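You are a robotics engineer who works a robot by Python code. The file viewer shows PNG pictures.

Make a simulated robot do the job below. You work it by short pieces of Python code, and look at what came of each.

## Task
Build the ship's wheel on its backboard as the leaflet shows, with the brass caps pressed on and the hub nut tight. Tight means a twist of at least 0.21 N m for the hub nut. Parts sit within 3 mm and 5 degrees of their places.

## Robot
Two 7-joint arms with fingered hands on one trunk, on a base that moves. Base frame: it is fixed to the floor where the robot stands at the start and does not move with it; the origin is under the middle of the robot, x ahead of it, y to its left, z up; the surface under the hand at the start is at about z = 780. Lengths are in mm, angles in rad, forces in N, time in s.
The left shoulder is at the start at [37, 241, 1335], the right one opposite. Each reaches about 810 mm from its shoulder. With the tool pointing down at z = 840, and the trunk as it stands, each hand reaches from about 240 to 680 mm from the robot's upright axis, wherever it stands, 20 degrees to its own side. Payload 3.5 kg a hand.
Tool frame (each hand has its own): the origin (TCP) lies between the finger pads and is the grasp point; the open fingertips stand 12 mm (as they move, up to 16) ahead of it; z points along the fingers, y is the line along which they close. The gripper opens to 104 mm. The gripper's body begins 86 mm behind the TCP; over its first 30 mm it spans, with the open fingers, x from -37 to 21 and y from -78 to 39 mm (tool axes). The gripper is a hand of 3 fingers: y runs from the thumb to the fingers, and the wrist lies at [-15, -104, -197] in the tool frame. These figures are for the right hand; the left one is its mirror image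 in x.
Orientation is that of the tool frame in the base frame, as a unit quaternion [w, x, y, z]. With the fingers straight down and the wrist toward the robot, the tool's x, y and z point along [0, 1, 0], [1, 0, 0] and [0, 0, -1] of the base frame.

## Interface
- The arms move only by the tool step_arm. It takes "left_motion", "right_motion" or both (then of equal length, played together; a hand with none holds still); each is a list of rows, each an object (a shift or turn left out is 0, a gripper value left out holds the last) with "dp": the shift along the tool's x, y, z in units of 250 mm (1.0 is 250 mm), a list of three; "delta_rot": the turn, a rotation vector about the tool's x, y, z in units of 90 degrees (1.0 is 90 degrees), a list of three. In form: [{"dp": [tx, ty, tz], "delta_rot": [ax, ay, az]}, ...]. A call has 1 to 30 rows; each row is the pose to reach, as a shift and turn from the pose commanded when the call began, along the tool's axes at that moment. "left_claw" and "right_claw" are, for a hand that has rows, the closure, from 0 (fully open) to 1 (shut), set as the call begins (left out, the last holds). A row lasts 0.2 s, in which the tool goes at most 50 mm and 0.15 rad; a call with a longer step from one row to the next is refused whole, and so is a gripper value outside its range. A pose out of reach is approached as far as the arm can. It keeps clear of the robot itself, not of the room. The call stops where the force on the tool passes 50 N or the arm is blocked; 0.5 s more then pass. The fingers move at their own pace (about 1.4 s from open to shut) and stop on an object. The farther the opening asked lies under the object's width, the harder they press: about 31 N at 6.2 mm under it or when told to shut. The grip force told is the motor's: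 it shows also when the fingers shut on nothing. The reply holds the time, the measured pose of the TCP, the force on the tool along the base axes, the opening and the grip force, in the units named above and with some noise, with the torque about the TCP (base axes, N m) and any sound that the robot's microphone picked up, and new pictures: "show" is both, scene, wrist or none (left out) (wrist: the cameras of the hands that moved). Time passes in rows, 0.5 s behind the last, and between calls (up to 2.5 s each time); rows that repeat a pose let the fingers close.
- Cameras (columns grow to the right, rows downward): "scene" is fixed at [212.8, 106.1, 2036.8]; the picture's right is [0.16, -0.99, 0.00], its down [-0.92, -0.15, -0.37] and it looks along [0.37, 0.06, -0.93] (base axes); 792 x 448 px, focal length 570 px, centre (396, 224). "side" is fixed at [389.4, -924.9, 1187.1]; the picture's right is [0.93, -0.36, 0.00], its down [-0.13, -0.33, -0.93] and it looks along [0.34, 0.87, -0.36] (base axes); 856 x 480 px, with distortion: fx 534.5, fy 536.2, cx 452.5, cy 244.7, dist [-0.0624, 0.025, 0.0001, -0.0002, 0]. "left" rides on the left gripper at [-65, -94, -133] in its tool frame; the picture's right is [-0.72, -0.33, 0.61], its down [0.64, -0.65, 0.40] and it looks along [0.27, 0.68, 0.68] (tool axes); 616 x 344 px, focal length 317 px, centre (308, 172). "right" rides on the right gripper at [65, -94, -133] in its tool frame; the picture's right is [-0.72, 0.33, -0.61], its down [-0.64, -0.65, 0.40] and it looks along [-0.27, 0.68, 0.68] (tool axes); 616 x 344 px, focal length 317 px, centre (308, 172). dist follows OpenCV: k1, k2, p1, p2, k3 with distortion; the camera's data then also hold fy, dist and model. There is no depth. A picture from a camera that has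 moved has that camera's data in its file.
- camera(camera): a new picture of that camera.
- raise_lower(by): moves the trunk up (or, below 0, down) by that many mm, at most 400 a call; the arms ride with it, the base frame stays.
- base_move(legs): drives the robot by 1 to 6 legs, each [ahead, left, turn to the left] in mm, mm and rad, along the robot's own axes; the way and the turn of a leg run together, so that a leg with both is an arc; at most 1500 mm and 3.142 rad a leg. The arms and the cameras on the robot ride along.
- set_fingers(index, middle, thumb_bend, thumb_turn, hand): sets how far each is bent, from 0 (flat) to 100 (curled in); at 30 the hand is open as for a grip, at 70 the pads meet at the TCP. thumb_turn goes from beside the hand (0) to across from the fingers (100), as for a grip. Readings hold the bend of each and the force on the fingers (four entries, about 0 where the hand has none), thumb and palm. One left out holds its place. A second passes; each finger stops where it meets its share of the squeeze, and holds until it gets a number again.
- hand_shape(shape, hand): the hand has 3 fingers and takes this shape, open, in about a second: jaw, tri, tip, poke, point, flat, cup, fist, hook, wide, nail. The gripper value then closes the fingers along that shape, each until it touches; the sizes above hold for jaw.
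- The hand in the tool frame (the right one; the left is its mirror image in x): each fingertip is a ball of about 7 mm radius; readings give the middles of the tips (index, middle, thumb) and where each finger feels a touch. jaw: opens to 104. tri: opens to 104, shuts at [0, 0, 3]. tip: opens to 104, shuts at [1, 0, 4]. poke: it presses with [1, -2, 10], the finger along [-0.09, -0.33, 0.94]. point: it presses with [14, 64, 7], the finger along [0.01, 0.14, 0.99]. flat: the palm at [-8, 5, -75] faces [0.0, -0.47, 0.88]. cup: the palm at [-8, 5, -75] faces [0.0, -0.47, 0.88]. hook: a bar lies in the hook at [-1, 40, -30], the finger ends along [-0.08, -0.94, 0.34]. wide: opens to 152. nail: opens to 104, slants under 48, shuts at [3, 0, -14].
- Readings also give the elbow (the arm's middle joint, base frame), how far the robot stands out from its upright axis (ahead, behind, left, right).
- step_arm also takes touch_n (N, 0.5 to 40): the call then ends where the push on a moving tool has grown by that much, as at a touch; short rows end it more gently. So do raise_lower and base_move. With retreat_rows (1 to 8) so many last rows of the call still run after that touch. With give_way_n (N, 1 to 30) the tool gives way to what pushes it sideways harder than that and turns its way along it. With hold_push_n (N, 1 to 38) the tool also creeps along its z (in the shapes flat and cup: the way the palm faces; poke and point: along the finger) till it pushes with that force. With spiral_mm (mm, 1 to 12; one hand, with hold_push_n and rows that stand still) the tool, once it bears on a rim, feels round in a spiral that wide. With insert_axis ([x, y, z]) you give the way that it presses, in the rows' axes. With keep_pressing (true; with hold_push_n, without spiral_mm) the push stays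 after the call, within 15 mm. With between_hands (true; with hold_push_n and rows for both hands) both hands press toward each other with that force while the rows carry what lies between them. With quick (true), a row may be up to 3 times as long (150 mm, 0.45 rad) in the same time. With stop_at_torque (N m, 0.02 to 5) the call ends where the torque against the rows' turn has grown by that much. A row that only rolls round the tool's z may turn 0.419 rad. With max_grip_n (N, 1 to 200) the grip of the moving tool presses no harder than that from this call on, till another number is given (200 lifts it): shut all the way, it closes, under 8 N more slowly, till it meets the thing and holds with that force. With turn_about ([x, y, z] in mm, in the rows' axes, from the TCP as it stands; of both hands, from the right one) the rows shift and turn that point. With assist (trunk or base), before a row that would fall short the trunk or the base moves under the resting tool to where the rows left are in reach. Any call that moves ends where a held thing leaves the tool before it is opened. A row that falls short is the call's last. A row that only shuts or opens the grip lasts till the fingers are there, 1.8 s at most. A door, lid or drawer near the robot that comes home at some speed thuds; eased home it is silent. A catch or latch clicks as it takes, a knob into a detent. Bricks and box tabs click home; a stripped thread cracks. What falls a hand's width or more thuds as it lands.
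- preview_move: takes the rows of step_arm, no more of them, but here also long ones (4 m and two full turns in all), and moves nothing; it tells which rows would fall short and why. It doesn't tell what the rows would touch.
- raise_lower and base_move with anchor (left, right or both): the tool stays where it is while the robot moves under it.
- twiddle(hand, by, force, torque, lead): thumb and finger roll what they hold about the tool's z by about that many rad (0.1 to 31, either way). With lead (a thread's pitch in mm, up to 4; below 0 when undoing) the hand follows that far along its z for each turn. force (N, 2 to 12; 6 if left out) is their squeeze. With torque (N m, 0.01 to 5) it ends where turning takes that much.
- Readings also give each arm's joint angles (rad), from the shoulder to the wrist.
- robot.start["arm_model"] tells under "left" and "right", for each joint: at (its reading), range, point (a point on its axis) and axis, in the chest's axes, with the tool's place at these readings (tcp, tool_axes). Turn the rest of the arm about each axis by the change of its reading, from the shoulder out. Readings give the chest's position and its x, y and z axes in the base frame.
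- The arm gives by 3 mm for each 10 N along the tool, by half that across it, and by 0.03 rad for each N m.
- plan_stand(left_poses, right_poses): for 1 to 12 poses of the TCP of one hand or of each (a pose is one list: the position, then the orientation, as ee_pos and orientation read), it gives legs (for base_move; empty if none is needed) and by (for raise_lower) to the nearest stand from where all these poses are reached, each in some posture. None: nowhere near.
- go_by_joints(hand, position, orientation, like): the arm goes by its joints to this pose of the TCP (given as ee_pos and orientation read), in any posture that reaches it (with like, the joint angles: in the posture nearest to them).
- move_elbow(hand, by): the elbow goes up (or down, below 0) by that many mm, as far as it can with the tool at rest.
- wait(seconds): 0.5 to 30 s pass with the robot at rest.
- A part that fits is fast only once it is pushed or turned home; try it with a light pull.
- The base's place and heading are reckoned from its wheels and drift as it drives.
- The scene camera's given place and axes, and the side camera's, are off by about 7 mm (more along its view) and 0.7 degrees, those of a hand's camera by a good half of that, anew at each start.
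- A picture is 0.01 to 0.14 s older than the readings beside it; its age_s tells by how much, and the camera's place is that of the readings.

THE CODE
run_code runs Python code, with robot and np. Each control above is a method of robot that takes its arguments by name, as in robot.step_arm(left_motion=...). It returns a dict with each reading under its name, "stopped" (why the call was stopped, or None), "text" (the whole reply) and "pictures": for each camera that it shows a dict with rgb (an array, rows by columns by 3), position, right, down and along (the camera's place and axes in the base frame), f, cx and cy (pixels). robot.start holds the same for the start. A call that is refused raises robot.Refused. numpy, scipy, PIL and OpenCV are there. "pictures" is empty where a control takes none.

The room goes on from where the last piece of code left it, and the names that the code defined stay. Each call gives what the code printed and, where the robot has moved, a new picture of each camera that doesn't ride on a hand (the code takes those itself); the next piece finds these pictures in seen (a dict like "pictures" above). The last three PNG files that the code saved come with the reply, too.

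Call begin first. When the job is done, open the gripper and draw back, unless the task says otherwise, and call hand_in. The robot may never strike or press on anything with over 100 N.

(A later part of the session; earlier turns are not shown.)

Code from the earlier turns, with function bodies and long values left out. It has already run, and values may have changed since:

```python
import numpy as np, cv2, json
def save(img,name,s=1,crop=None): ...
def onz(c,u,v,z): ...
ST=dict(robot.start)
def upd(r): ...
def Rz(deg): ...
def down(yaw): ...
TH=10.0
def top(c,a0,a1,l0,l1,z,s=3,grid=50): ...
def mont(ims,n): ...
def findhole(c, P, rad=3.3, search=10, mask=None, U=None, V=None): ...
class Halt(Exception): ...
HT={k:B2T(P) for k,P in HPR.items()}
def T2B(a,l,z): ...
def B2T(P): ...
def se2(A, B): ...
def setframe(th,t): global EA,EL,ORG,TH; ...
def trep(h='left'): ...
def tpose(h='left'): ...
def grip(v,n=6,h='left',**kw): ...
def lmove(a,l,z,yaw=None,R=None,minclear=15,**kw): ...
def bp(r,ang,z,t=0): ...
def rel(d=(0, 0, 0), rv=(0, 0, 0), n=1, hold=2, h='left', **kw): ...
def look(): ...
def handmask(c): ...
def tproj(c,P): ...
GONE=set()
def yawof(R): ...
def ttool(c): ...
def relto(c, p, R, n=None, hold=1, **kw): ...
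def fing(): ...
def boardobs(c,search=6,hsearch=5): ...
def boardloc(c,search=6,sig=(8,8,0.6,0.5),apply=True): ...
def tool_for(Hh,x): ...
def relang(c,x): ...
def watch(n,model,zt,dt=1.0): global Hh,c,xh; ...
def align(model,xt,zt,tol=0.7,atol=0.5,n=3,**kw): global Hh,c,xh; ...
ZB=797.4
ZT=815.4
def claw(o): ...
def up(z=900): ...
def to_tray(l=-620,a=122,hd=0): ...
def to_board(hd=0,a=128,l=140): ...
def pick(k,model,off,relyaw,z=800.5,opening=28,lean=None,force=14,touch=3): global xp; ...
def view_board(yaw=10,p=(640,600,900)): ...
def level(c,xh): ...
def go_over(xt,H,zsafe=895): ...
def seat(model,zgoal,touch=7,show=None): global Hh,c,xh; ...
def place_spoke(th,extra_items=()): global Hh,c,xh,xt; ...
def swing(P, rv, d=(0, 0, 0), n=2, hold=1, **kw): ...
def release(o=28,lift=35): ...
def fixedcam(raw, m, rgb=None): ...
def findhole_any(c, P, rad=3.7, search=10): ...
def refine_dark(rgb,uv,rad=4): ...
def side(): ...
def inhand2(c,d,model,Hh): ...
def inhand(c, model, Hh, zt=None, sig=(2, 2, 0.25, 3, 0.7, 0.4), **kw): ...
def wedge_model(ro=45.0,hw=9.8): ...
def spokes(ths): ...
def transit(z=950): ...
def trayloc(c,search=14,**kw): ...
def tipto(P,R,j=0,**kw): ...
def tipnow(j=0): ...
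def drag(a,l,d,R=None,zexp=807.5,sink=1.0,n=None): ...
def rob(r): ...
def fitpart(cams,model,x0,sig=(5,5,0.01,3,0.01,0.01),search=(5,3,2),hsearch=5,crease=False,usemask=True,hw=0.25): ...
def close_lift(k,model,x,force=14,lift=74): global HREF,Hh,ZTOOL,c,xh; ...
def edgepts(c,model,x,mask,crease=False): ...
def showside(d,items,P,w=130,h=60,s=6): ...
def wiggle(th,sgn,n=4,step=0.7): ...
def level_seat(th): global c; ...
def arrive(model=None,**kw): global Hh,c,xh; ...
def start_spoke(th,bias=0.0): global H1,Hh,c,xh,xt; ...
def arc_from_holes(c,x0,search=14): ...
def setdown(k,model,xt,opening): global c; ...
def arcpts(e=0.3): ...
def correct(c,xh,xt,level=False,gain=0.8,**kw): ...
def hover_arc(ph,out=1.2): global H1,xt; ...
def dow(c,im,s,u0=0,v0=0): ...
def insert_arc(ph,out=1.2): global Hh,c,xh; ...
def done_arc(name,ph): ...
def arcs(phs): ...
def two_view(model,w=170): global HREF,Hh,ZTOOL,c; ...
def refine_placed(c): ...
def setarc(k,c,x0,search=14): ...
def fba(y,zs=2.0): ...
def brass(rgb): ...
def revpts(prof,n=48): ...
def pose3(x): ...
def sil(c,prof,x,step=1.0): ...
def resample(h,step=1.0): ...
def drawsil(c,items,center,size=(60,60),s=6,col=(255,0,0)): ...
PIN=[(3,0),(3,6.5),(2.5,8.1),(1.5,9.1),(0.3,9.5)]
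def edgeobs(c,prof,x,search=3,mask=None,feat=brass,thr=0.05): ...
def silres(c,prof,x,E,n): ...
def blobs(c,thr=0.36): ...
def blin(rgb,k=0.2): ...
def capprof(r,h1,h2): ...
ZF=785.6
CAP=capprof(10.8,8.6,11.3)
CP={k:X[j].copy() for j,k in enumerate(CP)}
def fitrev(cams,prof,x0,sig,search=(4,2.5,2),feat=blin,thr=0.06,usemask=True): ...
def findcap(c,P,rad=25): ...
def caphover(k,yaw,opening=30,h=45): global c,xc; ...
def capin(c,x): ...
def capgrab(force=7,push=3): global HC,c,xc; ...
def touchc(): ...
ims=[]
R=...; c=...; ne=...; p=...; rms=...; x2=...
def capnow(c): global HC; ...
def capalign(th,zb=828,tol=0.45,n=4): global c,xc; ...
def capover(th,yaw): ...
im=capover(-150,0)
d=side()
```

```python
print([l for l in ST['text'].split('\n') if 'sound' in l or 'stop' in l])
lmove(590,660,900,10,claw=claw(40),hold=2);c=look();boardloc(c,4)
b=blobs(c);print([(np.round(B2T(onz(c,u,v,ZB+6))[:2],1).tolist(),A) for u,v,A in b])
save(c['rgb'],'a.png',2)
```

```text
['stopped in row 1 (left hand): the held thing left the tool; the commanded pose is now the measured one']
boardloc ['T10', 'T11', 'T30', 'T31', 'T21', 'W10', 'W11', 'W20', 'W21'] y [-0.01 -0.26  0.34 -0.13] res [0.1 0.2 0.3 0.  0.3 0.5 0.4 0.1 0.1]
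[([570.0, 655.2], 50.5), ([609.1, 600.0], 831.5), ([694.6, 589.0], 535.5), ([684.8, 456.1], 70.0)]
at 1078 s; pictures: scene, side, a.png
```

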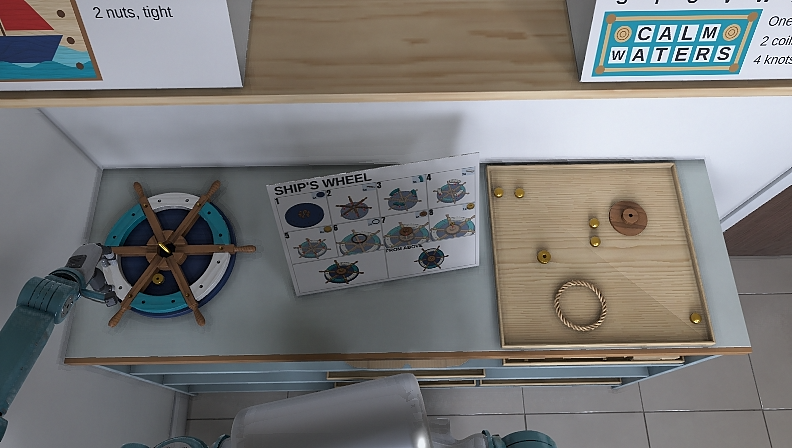

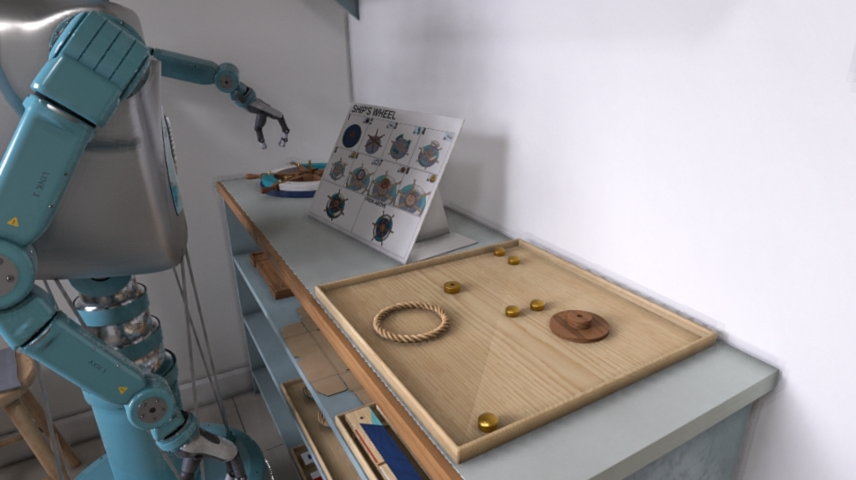

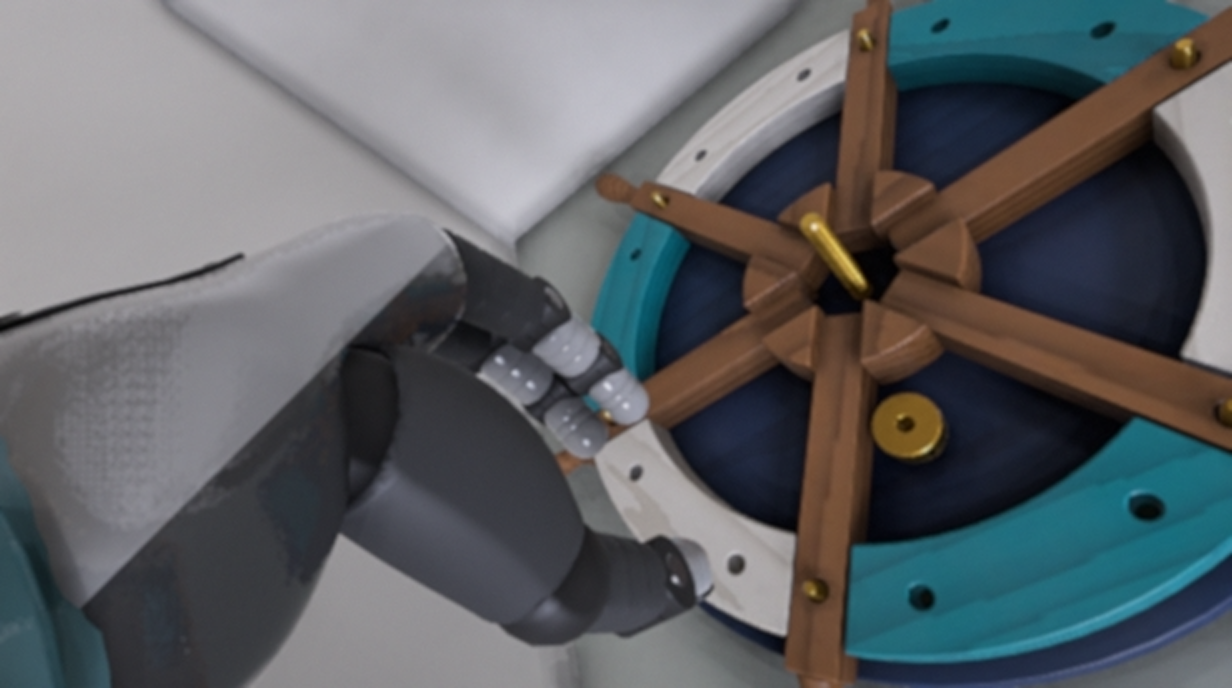

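```python
CAPD=np.array([609.1,600.0]);del CP['C1']
def trayloc2(c,rad=22):
    A=[];B=[];ks=[];m=cv2.dilate(handmask(c),np.ones((9,9)))
    for k in ('nut','hub'):
        if k in GONE: continue
        uv=tproj(c,HT[k])[0]
        if not(25<uv[0]<591 and 25<uv[1]<319) or m[int(uv[1]),int(uv[0])]: continue
        d=findhole(c,T2B(*HT[k]),3.7,rad*0.7,m)
        if d and d['score']>0.1: A.append(HT[k]);B.append(d['P']);ks.append(k)
    for k,P in CP.items():
        if k in GONE or k=='C6': continue
        uv=tproj(c,np.r_[P,ZF+6])[0]
        if not(25<uv[0]<591 and 25<uv[1]<319) or m[int(uv[1]),int(uv[0])]: continue
        try: x,ne,rms=findcap(c,P,rad)
        except Halt: continue
        if ne>45 and rms<0.8: A.append(np.r_[P,ZF]);B.append(T2B(*x[:3]));ks.append(k)
    A=np.array(A);B=np.array(B);D=np.array([B2T(b)-a for a,b in zip(A,B)])[:,:2]
    if len(A)>=2 and np.ptp(A[:,:2],axis=0).max()>100: th,t,res=se2(A,B)
    else: th=TH;t=(B-A@Rz(th).T).mean(0)[:2];res=B[:,:2]-(A@Rz(th).T)[:,:2]-t
    print('trayloc',ks,'shift',D.mean(0),'dth %.2f'%(th-TH),'res %.2f'%np.abs(res).max());setframe(th,t)
to_tray();lmove(630,-310,930,10,hold=2);c=look();trayloc2(c)
lmove(600,-520,840,-22);ims=[]
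for shp,o in (('jaw',22),('tri',22),('tip',22),('nail',22)):
    upd(robot.hand_shape(shape=shp,hand='left'));grip(claw(o),8);fing();c=look();d=side();p,R=tpose()
    ims.append(np.vstack([drawsil(c,[],(310,220),(120,120),3),drawsil(d,[],tproj(d,p+[0,0,14])[0],(72,72),5)]))
save(np.hstack(ims),'a.png')
```

```text
base [ 129.47 -632.49    0.07] None 
trayloc ['nut', 'hub', 'C2', 'C3'] shift [1.64 6.1 ] dth 0.40 res 0.34
tips [[-6.2, 17.5, 4.4], [10.7, 18.2, 4.0], [0.2, -19.1, 2.6]] ff [0.1, 0.0, 0.0, 0.0, 0.0, 0.0] open 20.8 grip 0.1
tips [[-7.8, 19.0, 4.0], [9.5, 17.9, 4.2], [0.2, -18.9, 3.3]] ff [0.0, 0.1, 0.0, 0.1, 0.0, 0.0] open 22.5 grip 0.1
tips [[0.4, 17.3, 4.0], [9.1, -4.0, -47.0], [0.0, -18.5, 3.2]] ff [0.0, 0.1, 0.0, 0.0, 0.0, 0.1] open 20.9 grip 0.0
tips [[-2.9, 18.1, -12.8], [9.1, -4.0, -47.0], [-3.1, -19.4, -14.9]] ff [0.0, 0.0, 0.0, 0.0, 0.0, 0.0] open 20.9 grip 0.1
at 1104 s; pictures: scene, side, a.png
```

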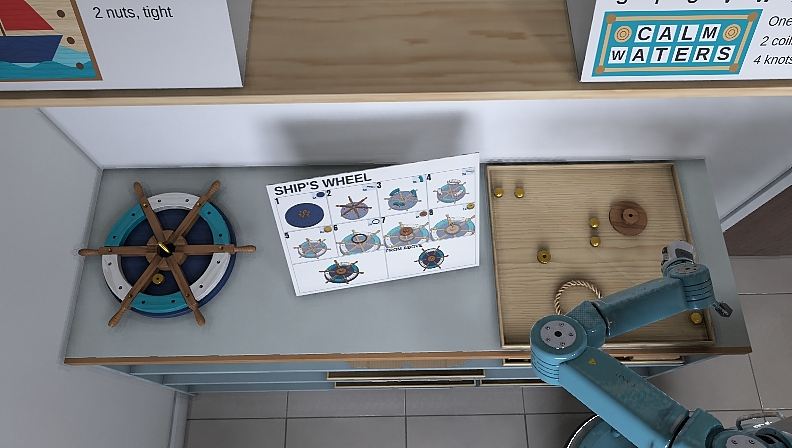

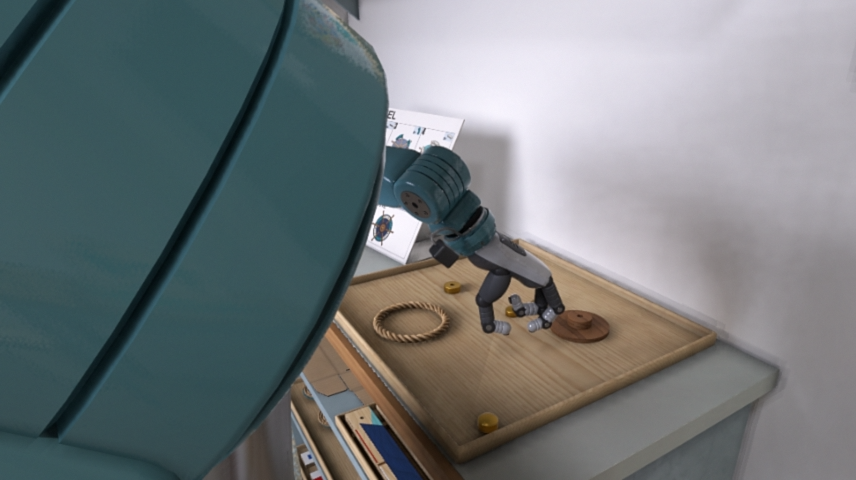

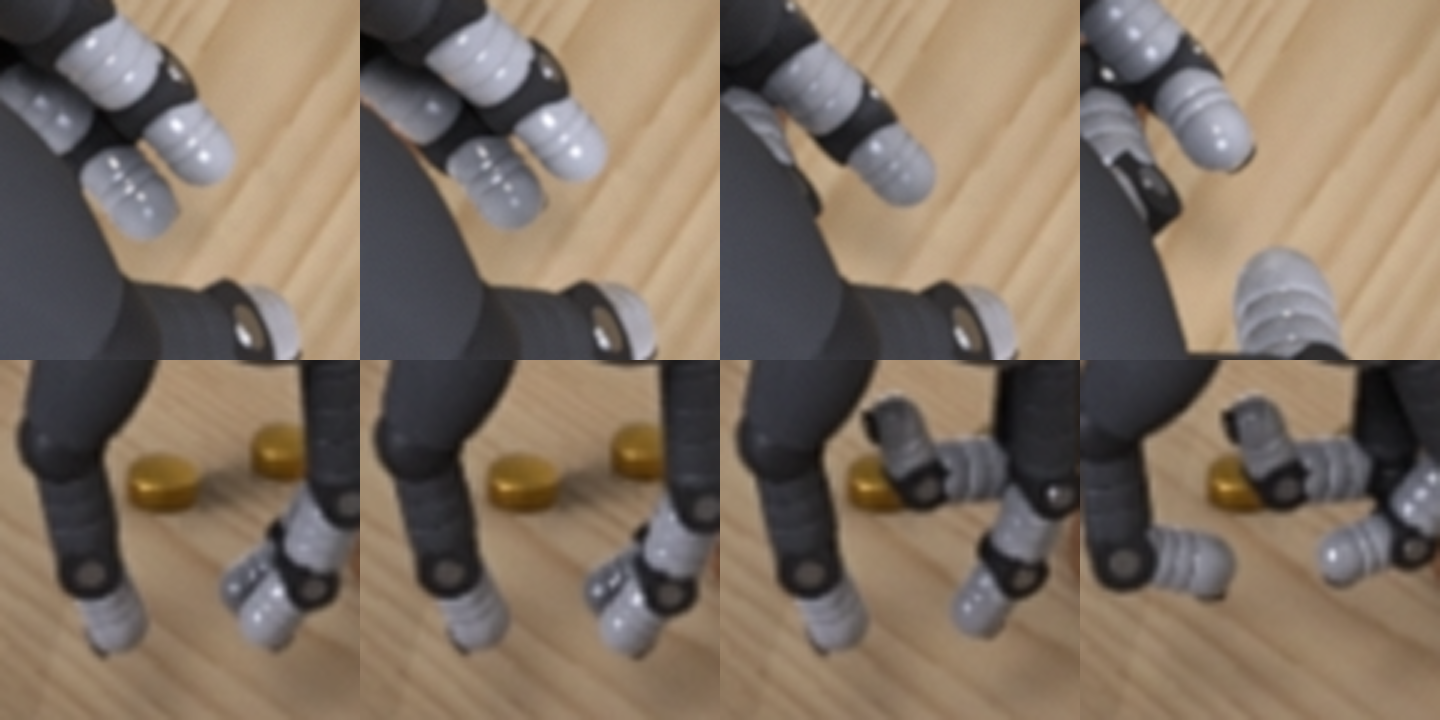

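```python
upd(robot.hand_shape(shape='jaw',hand='left'))
V=[]
for (a,l,z,yaw) in [(680,-530,870,-10),(680,-580,860,-50),(700,-600,860,-90)]:
    lmove(a,l,z,yaw,hold=2,claw=claw(30));V.append(look())
save(np.hstack([top(c,600,760,-650,-580,799.5,5,10) for c in V]),'a.png')
save(mont([c['rgb'] for c in V],2),'b.png')
d=side();save(drawsil(d,[],tproj(d,[470,-610,795])[0],(120,80),8),'c.png')
```

```text
at 1111 s; pictures: scene, side, a.png, b.png, c.png
```

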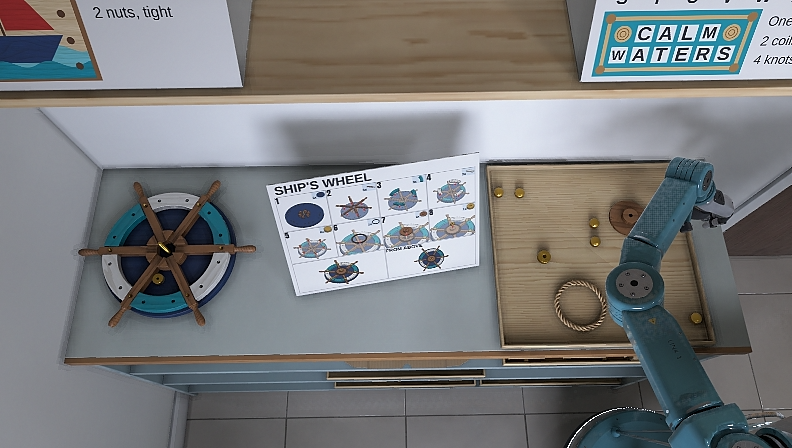

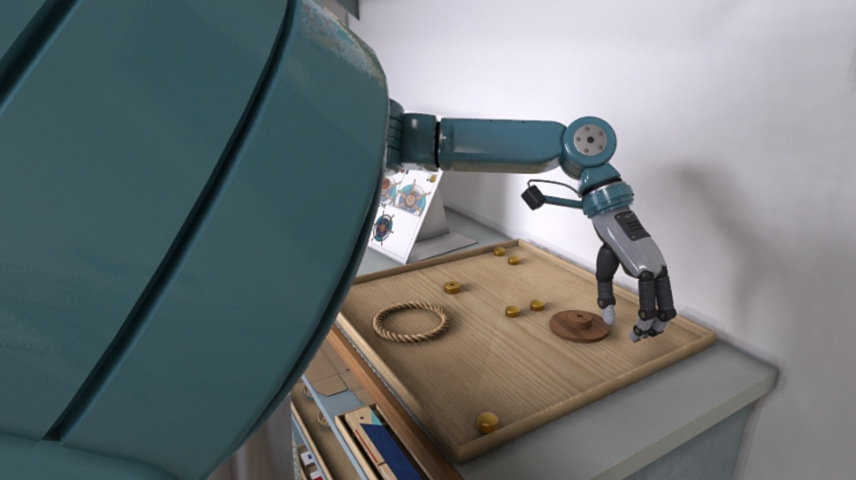

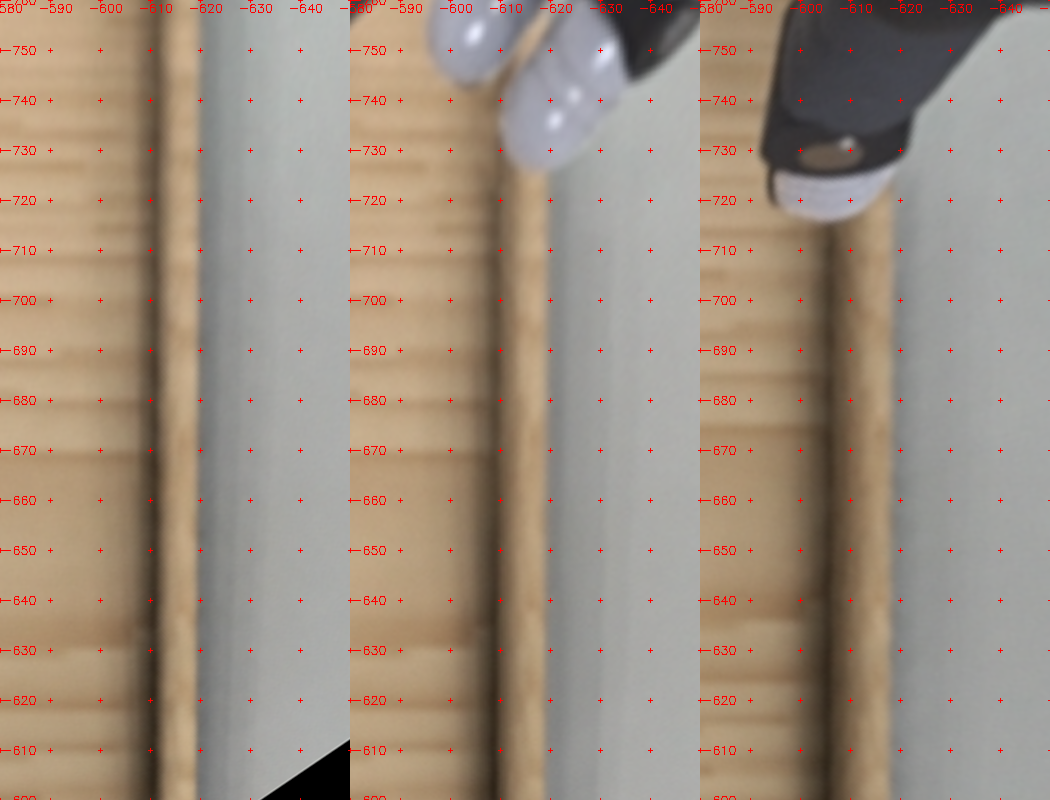

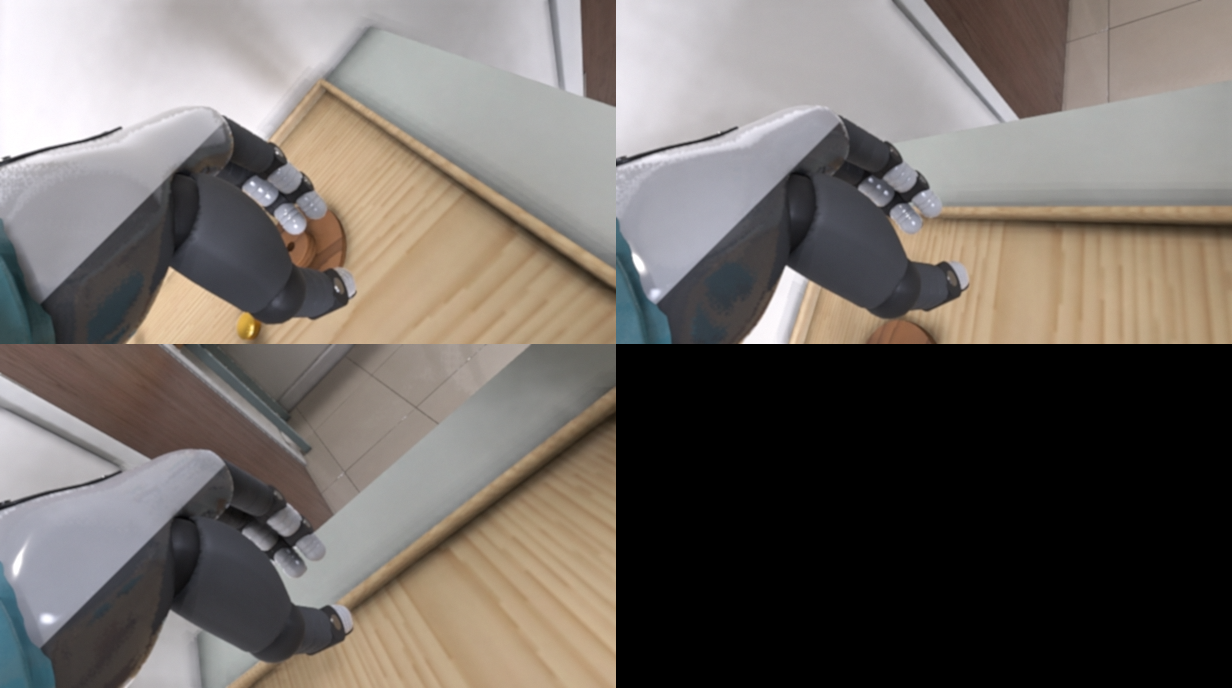

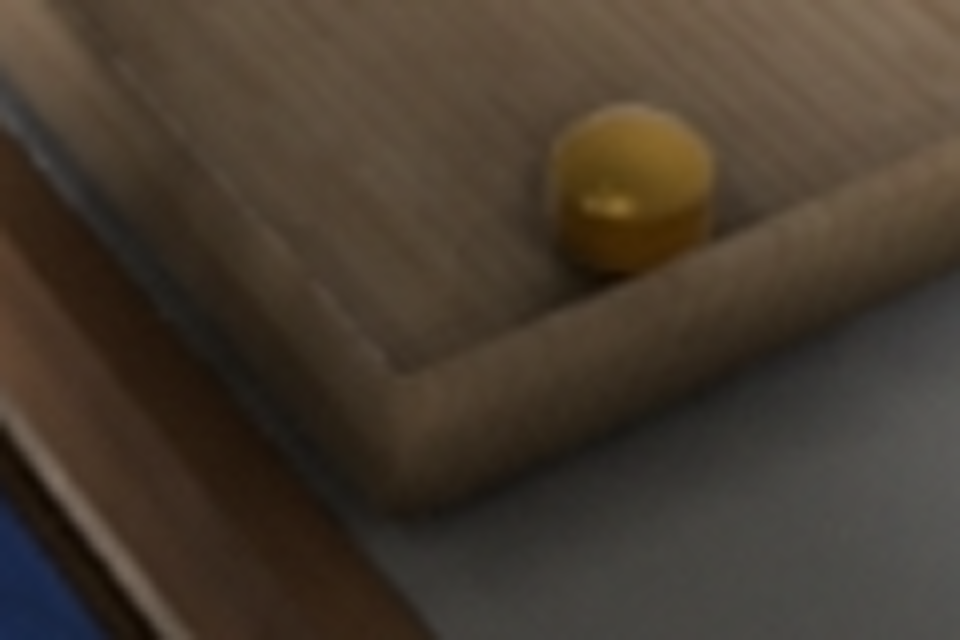

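```python
RIM=np.array([680,-615.8,799.5])
def rimedge(c):
    im=top(c,630,670,-630,-605,799.5,4,0).astype(float);f=(im[...,0]-im[...,2]).mean(0);g=f[:-6]-f[6:];j=g.argmax();w=np.maximum(g-0.6*g[j],0)
    return -605-((w*np.arange(len(g))).sum()/w.sum()+3)/4
print([rimedge(c) for c in V])
im=caphover('C2',-90,opening=28);im=capgrab();GONE.add('C2')
rel((0,0,20),n=2,hold=0)
R=down(-90);p=RIM+[0,0,6]-R@HC;lmove(*p,R=R,hold=2);fing()
c=look();xc,ne,rms=capnow(c);e=rimedge(c);print('rim edge',e,'cap',xc,HC)
d=side();save(np.hstack([drawsil(c,[(CAP,xc)],(330,232),(100,100),6),drawsil(d,[],tproj(d,xc[:3])[0],(60,60),10)]),'a.png')
```

```text
[np.float64(-619.3007758304495), np.float64(-619.0418379589604), np.float64(-618.0688281993744)]
cap C2 [ 685.89 -398.48] d [-0.33 -0.72] 94 0.41
in tool [ 1.38  0.01 32.37] 84 0.36
p [ 684.92 -397.01  798.1 ] yaw -90.2 z [ 0. -0. -1.] F [0.45 0.21 3.3 ] T [-0.02  0.01  0.  ] open 24.0 grip 0.9 elb [ 430. -243. 1051.]
tips [[-5.8, 17.7, 4.1], [10.0, 19.6, 3.4], [-0.1, -17.4, 1.9]] ff [1.3, 0.4, 0.0, 0.1, 1.5, 0.0] open 24.0 grip 0.9
before [ 1.81  1.22 12.72] 49 0.3
tips [[-5.6, 15.6, 4.2], [10.5, 16.6, 3.0], [-0.3, -15.2, 2.1]] ff [4.2, 1.5, 0.1, 0.1, 5.6, 0.1] open 20.0 grip 7.3
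p [ 685.07 -397.24  797.9 ] yaw -90.2 z [ 0. -0. -1.] F [-0.64 -0.58  2.7 ] T [-0.    0.03 -0.01] open 20.0 grip 7.3 elb [ 432. -243. 1052.]
held [ 2.21  1.01 12.5 ] 35 0.28
tips [[-5.6, 16.1, 4.1], [10.5, 16.6, 3.0], [0.5, -15.6, 1.6]] ff [2.6, 1.2, 0.0, 0.0, 3.2, 0.1] open 20.6 grip 4.9
lifted [ 2.62  1.   12.5 ] 36 0.36 None
tips [[-5.6, 16.1, 4.1], [10.5, 16.6, 3.0], [0.5, -15.6, 1.6]] ff [2.4, 1.2, 0.0, 0.0, 2.9, 0.0] open 20.7 grip 5.5
rim edge -618.4733715787086 cap [ 680.89 -616.73  805.2    -0.     -0.  ] [ 2.78  0.61 12.5 ]
at 1123 s; pictures: scene, side, a.png
```

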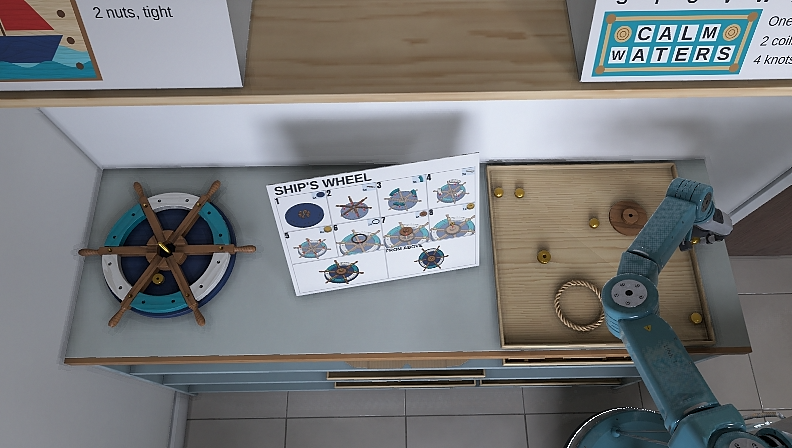

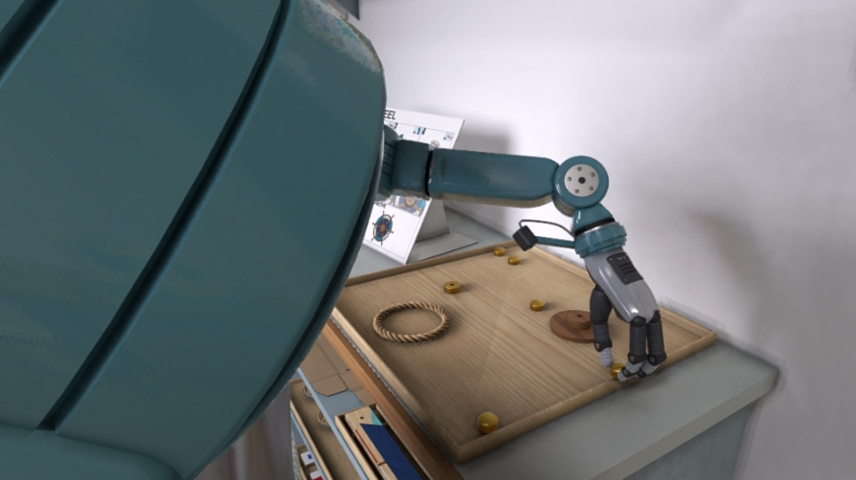

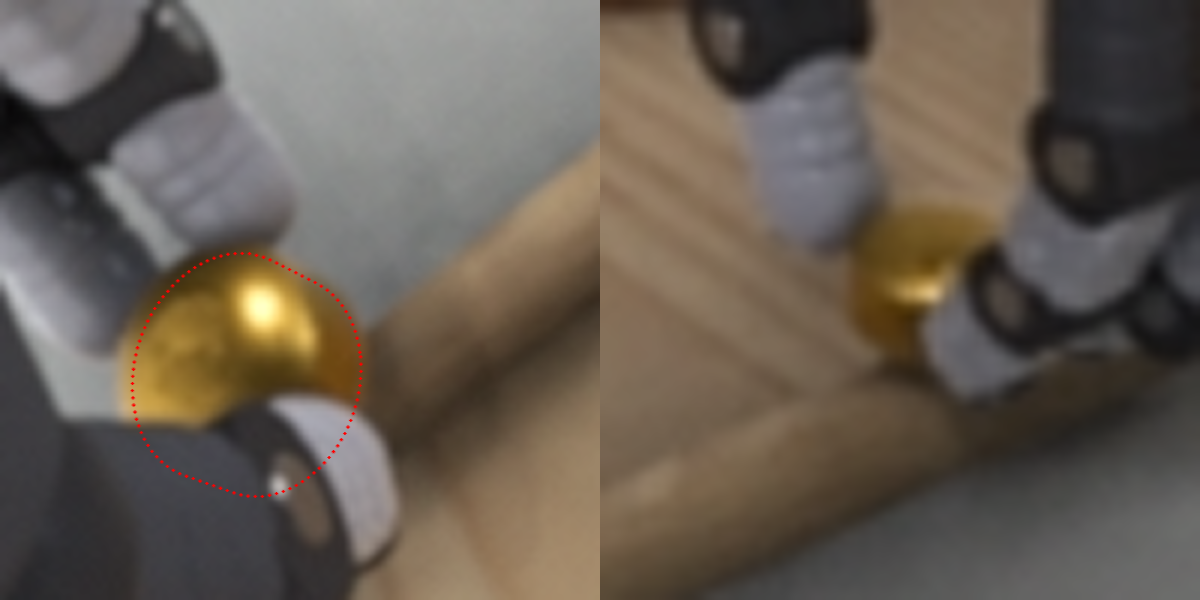

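```python
rel((0,1.1,0),hold=1)
r=rel((0,0,-9),n=6,hold=0,touch_n=2.5);print(bool(r['stopped']));trep();fing();ims=[]
for k in range(3):
    r=rel((0,0,-2.5),n=2,hold=2);trep();fing();print(ST['left_touch']);c=look();d=side()
    ims.append(np.vstack([drawsil(c,[],(320,232),(80,80),6),drawsil(d,[],tproj(d,xc[:3])[0],(60,60),8)]))
    if ST['left_wrist_force'][2]>14: break
save(np.hstack(ims),'a.png')
```

```text
True
p [ 680.25 -615.3   812.5 ] yaw -90.1 z [ 0.  0. -1.] F [-0.1   0.02  1.1 ] T [0.01 0.02 0.01] open 20.3 grip 5.9 elb [ 470. -350. 1044.]
tips [[-5.6, 15.2, 2.5], [10.9, 17.4, 5.0], [1.5, -15.4, 3.0]] ff [2.7, 2.1, 0.0, 0.0, 4.5, 0.1] open 20.3 grip 5.9
p [ 678.8  -614.88  810.3 ] yaw -90.1 z [ 0. -0. -1.] F [-1.19  0.15  2.9 ] T [-0.03  0.01  0.  ] open 18.4 grip 7.0 elb [ 466. -348. 1044.]
tips [[-5.9, 15.1, 3.9], [10.6, 15.5, 3.6], [-0.3, -15.4, 1.8]] ff [3.6, 2.2, 0.0, 0.0, 4.9, 0.1] open 18.4 grip 7.0
[[-2.6, 11.7, 3.7], [8.2, 12.5, 3.5], [1.2, -8.7, 1.9]]
p [ 679.82 -614.9   807.9 ] yaw -90.2 z [ 0. -0. -1.] F [-0.75 -0.15  5.4 ] T [ 0.   -0.03 -0.01] open 19.0 grip 6.8 elb [ 471. -346. 1043.]
tips [[-5.7, 15.2, 2.7], [10.6, 15.5, 3.6], [-0.3, -15.4, 1.8]] ff [4.0, 2.5, 0.0, 0.0, 4.9, 0.1] open 19.0 grip 6.8
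[[-2.0, 10.8, 2.7], [7.5, 11.8, 3.2], [-0.2, -9.2, 2.0]]
p [ 678.47 -614.51  808.6 ] yaw -90.1 z [ 0. -0. -1.] F [-0.92 -0.01  7.9 ] T [ 0.    0.05 -0.02] open 19.7 grip 6.7 elb [ 470. -347. 1045.]
tips [[-5.7, 15.2, 2.7], [10.6, 15.5, 3.6], [-0.3, -15.4, 1.8]] ff [4.6, 2.5, 0.1, 0.0, 6.1, 0.1] open 19.7 grip 6.7
[[-1.5, 11.7, 3.3], [8.3, 12.0, 3.0], [-0.2, -9.3, 2.3]]
at 1128 s; pictures: scene, side, a.png
```

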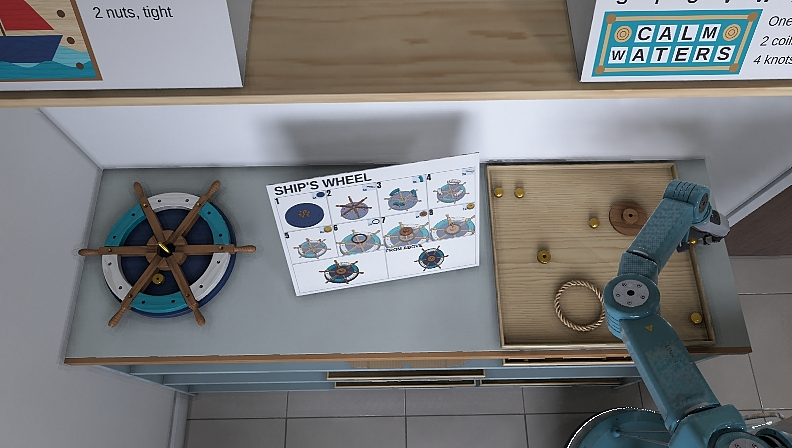

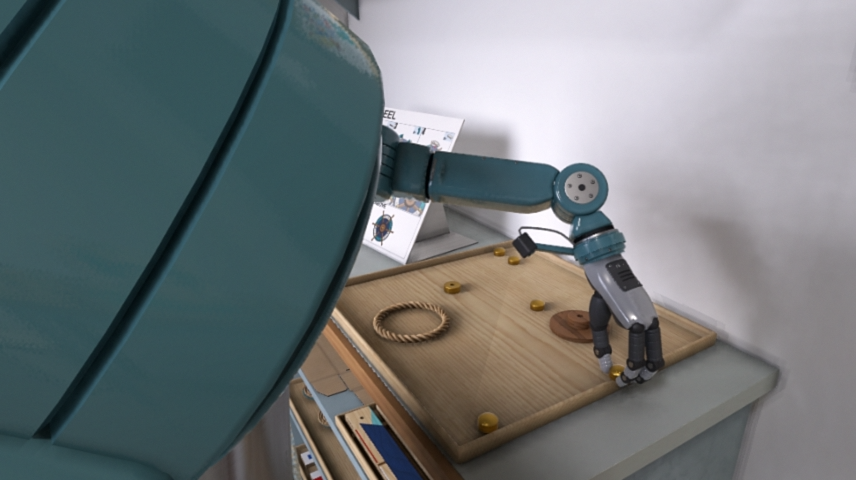

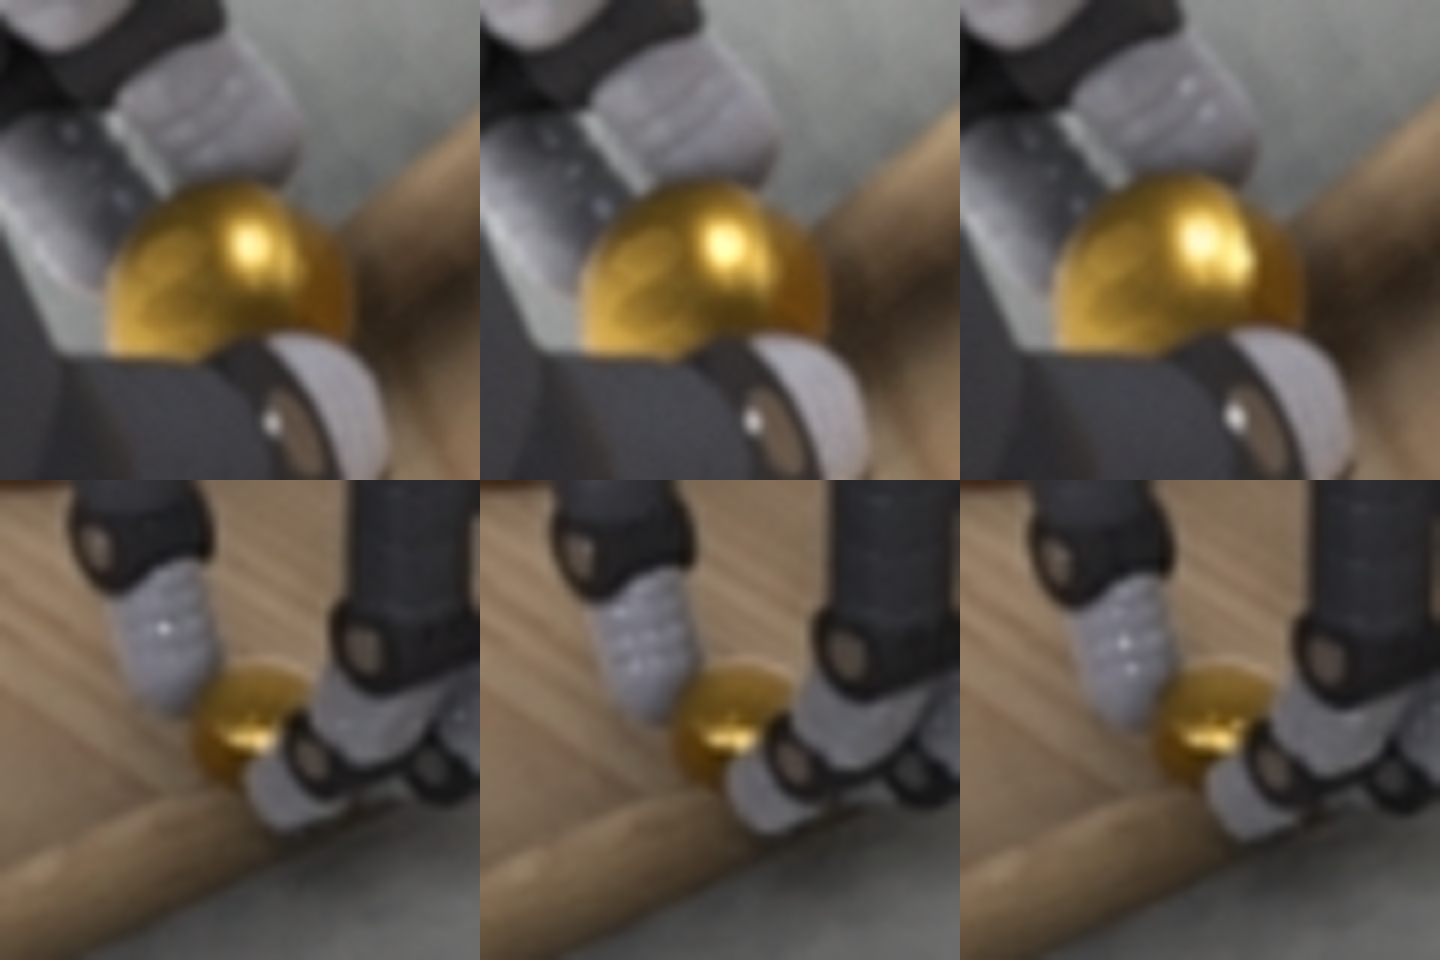

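```python
rel((0,0,2.2),n=2,hold=2);trep()
grip(claw(27),5);trep();fing();c0=look();d0=side()
rel((0,0,806.3-tpose()[0][2]),n=2,hold=2);trep();c=look();d=side()
p,R=ttool(c);x,ne,rms=fitrev([c],CAP,[680,-615.5,798],(3,3,0.01,0.01,0.01));print(x,capin(c,x),ne,rms)
save(np.hstack([np.vstack([drawsil(k,[(CAP,x)],(320,232),(80,80),6),drawsil(j,[],tproj(j,xc[:3])[0],(60,60),8)]) for k,j in ((c0,d0),(c,d))]),'a.png')
```

```text
p [ 678.18 -614.44  809.  ] yaw -90.1 z [ 0. -0. -1.] F [1.26 0.14 4.5 ] T [-0.02  0.02  0.01] open 19.4 grip 6.9 elb [ 468. -347. 1047.]
p [ 678.08 -614.42  809.1 ] yaw -90.1 z [ 0.  0. -1.] F [0.78 0.75 0.9 ] T [-0.02  0.02  0.  ] open 28.6 grip 0.1 elb [ 468. -347. 1047.]
tips [[-5.9, 21.2, 3.3], [10.4, 20.1, 4.2], [-0.1, -21.2, 3.8]] ff [0.0, 0.0, 0.1, 0.0, 0.0, 0.0] open 28.6 grip 0.1
p [ 679.28 -612.64  803.4 ] yaw -90.1 z [ 0.  0. -1.] F [ 0.2  -0.04 -0.6 ] T [-0.03  0.03  0.01] open 28.6 grip 0.1 elb [ 471. -348. 1043.]
[ 682.81 -615.54  798.     -0.     -0.  ] [3.58 2.38 5.02] 66 0.43184822588983873
at 1132 s; pictures: scene, side, a.png
```

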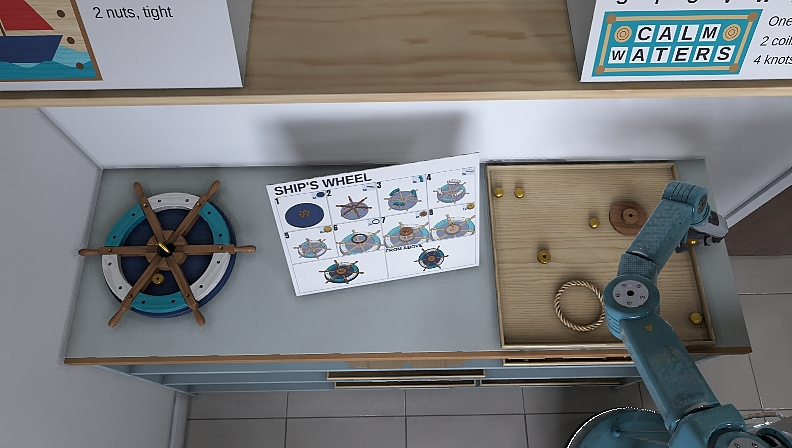

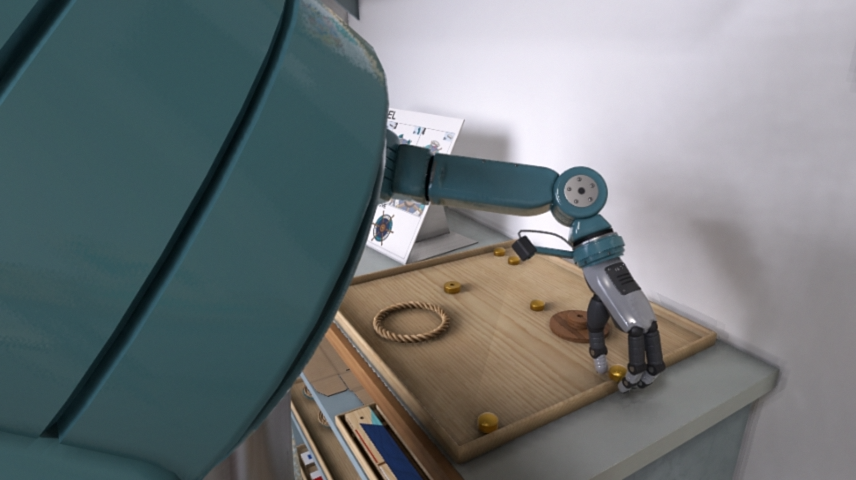

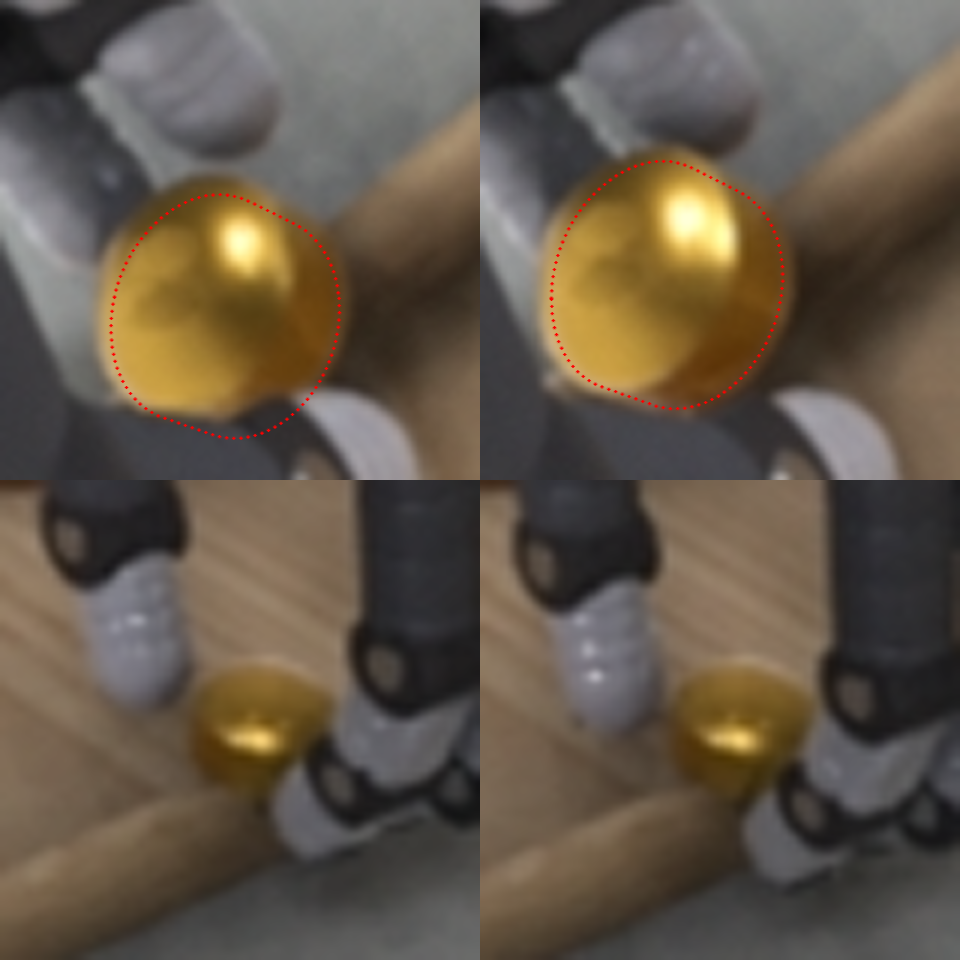

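```python
CAP=capprof(11,9.4,12);ZR=799.5
def rimgrip(force=9,zt=8.3):
    global c,HC
    x=np.r_[RIM[:2],ZR]
    for k in range(3):
        c=look();x,ne,rms=fitrev([c],CAP,x[:3],(3,3,0.01,0.01,0.01));h=capin(c,x);print('on rim',h,ne,round(rms,2));p,R=ttool(c);e=R@(h-[2.2,0.5,zt])
        if (np.abs(e)<0.9).all() or k==2: break
        rel(e*0.9,hold=2)
    grip(1.0,8,max_grip_n=force);fing();c=look();x,ne,rms=fitrev([c],CAP,x[:3],(3,3,0.01,0.01,0.01));HC=capin(c,x);print('held',HC,ne,round(rms,2),ST['left_touch'])
    rel((0,0,12),n=3,hold=1)
rimgrip()
lmove(640,-540,820,-30);lmove(620,-540,803,-22,hold=2);ims=[]
for k in range(4):
    c=look();d=side();xc,ne,rms=capnow(c);print(HC,ne,round(rms,2));fing()
    ims.append(np.vstack([drawsil(c,[(CAP,xc)],(320,228),(72,72),5),drawsil(d,[],tproj(d,xc[:3])[0],(45,45),8)]))
    if k<3: upd(robot.wait(seconds=10))
save(np.hstack(ims),'a.png')
```

```text
on rim [2.75 1.57 3.52] 70 0.4
on rim [2.8  0.6  7.65] 69 0.37
tips [[-5.2, 14.2, 2.9], [10.8, 14.0, 3.6], [-1.4, -16.0, 2.3]] ff [2.2, 3.3, 0.0, 0.0, 4.9, 0.1] open 18.2 grip 6.4
held [ 2.96 -1.81  7.34] 22 0.21 [[-1.6, 9.6, 3.3], [8.8, 9.9, 3.4], [0.1, -11.7, 2.1]]
[ 2.98 -0.97  7.34] 26 0.27
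tips [[-5.8, 14.2, 3.4], [11.8, 15.1, 4.3], [0.6, -16.5, 2.9]] ff [2.1, 3.9, 0.1, 0.1, 5.3, 0.1] open 17.3 grip 6.3
[ 2.66 -0.87  7.34] 23 0.11
tips [[-5.8, 14.2, 3.4], [11.8, 15.1, 4.3], [-0.2, -15.3, 1.4]] ff [2.2, 3.7, 0.0, 0.0, 5.4, 0.0] open 17.9 grip 6.4
[ 2.83 -0.62  7.34] 22 0.12
tips [[-5.8, 14.2, 3.4], [11.8, 14.2, 4.8], [-0.2, -15.3, 1.4]] ff [2.0, 3.3, 0.1, 0.0, 5.4, 0.0] open 16.6 grip 6.8
[ 2.57 -1.65  7.34] 25 0.21
tips [[-6.0, 13.6, 4.0], [11.3, 14.2, 3.6], [-0.2, -16.0, 2.7]] ff [2.3, 3.8, 0.0, 0.1, 4.8, 0.1] open 15.8 grip 5.6
at 1169 s; pictures: scene, side, a.png
```

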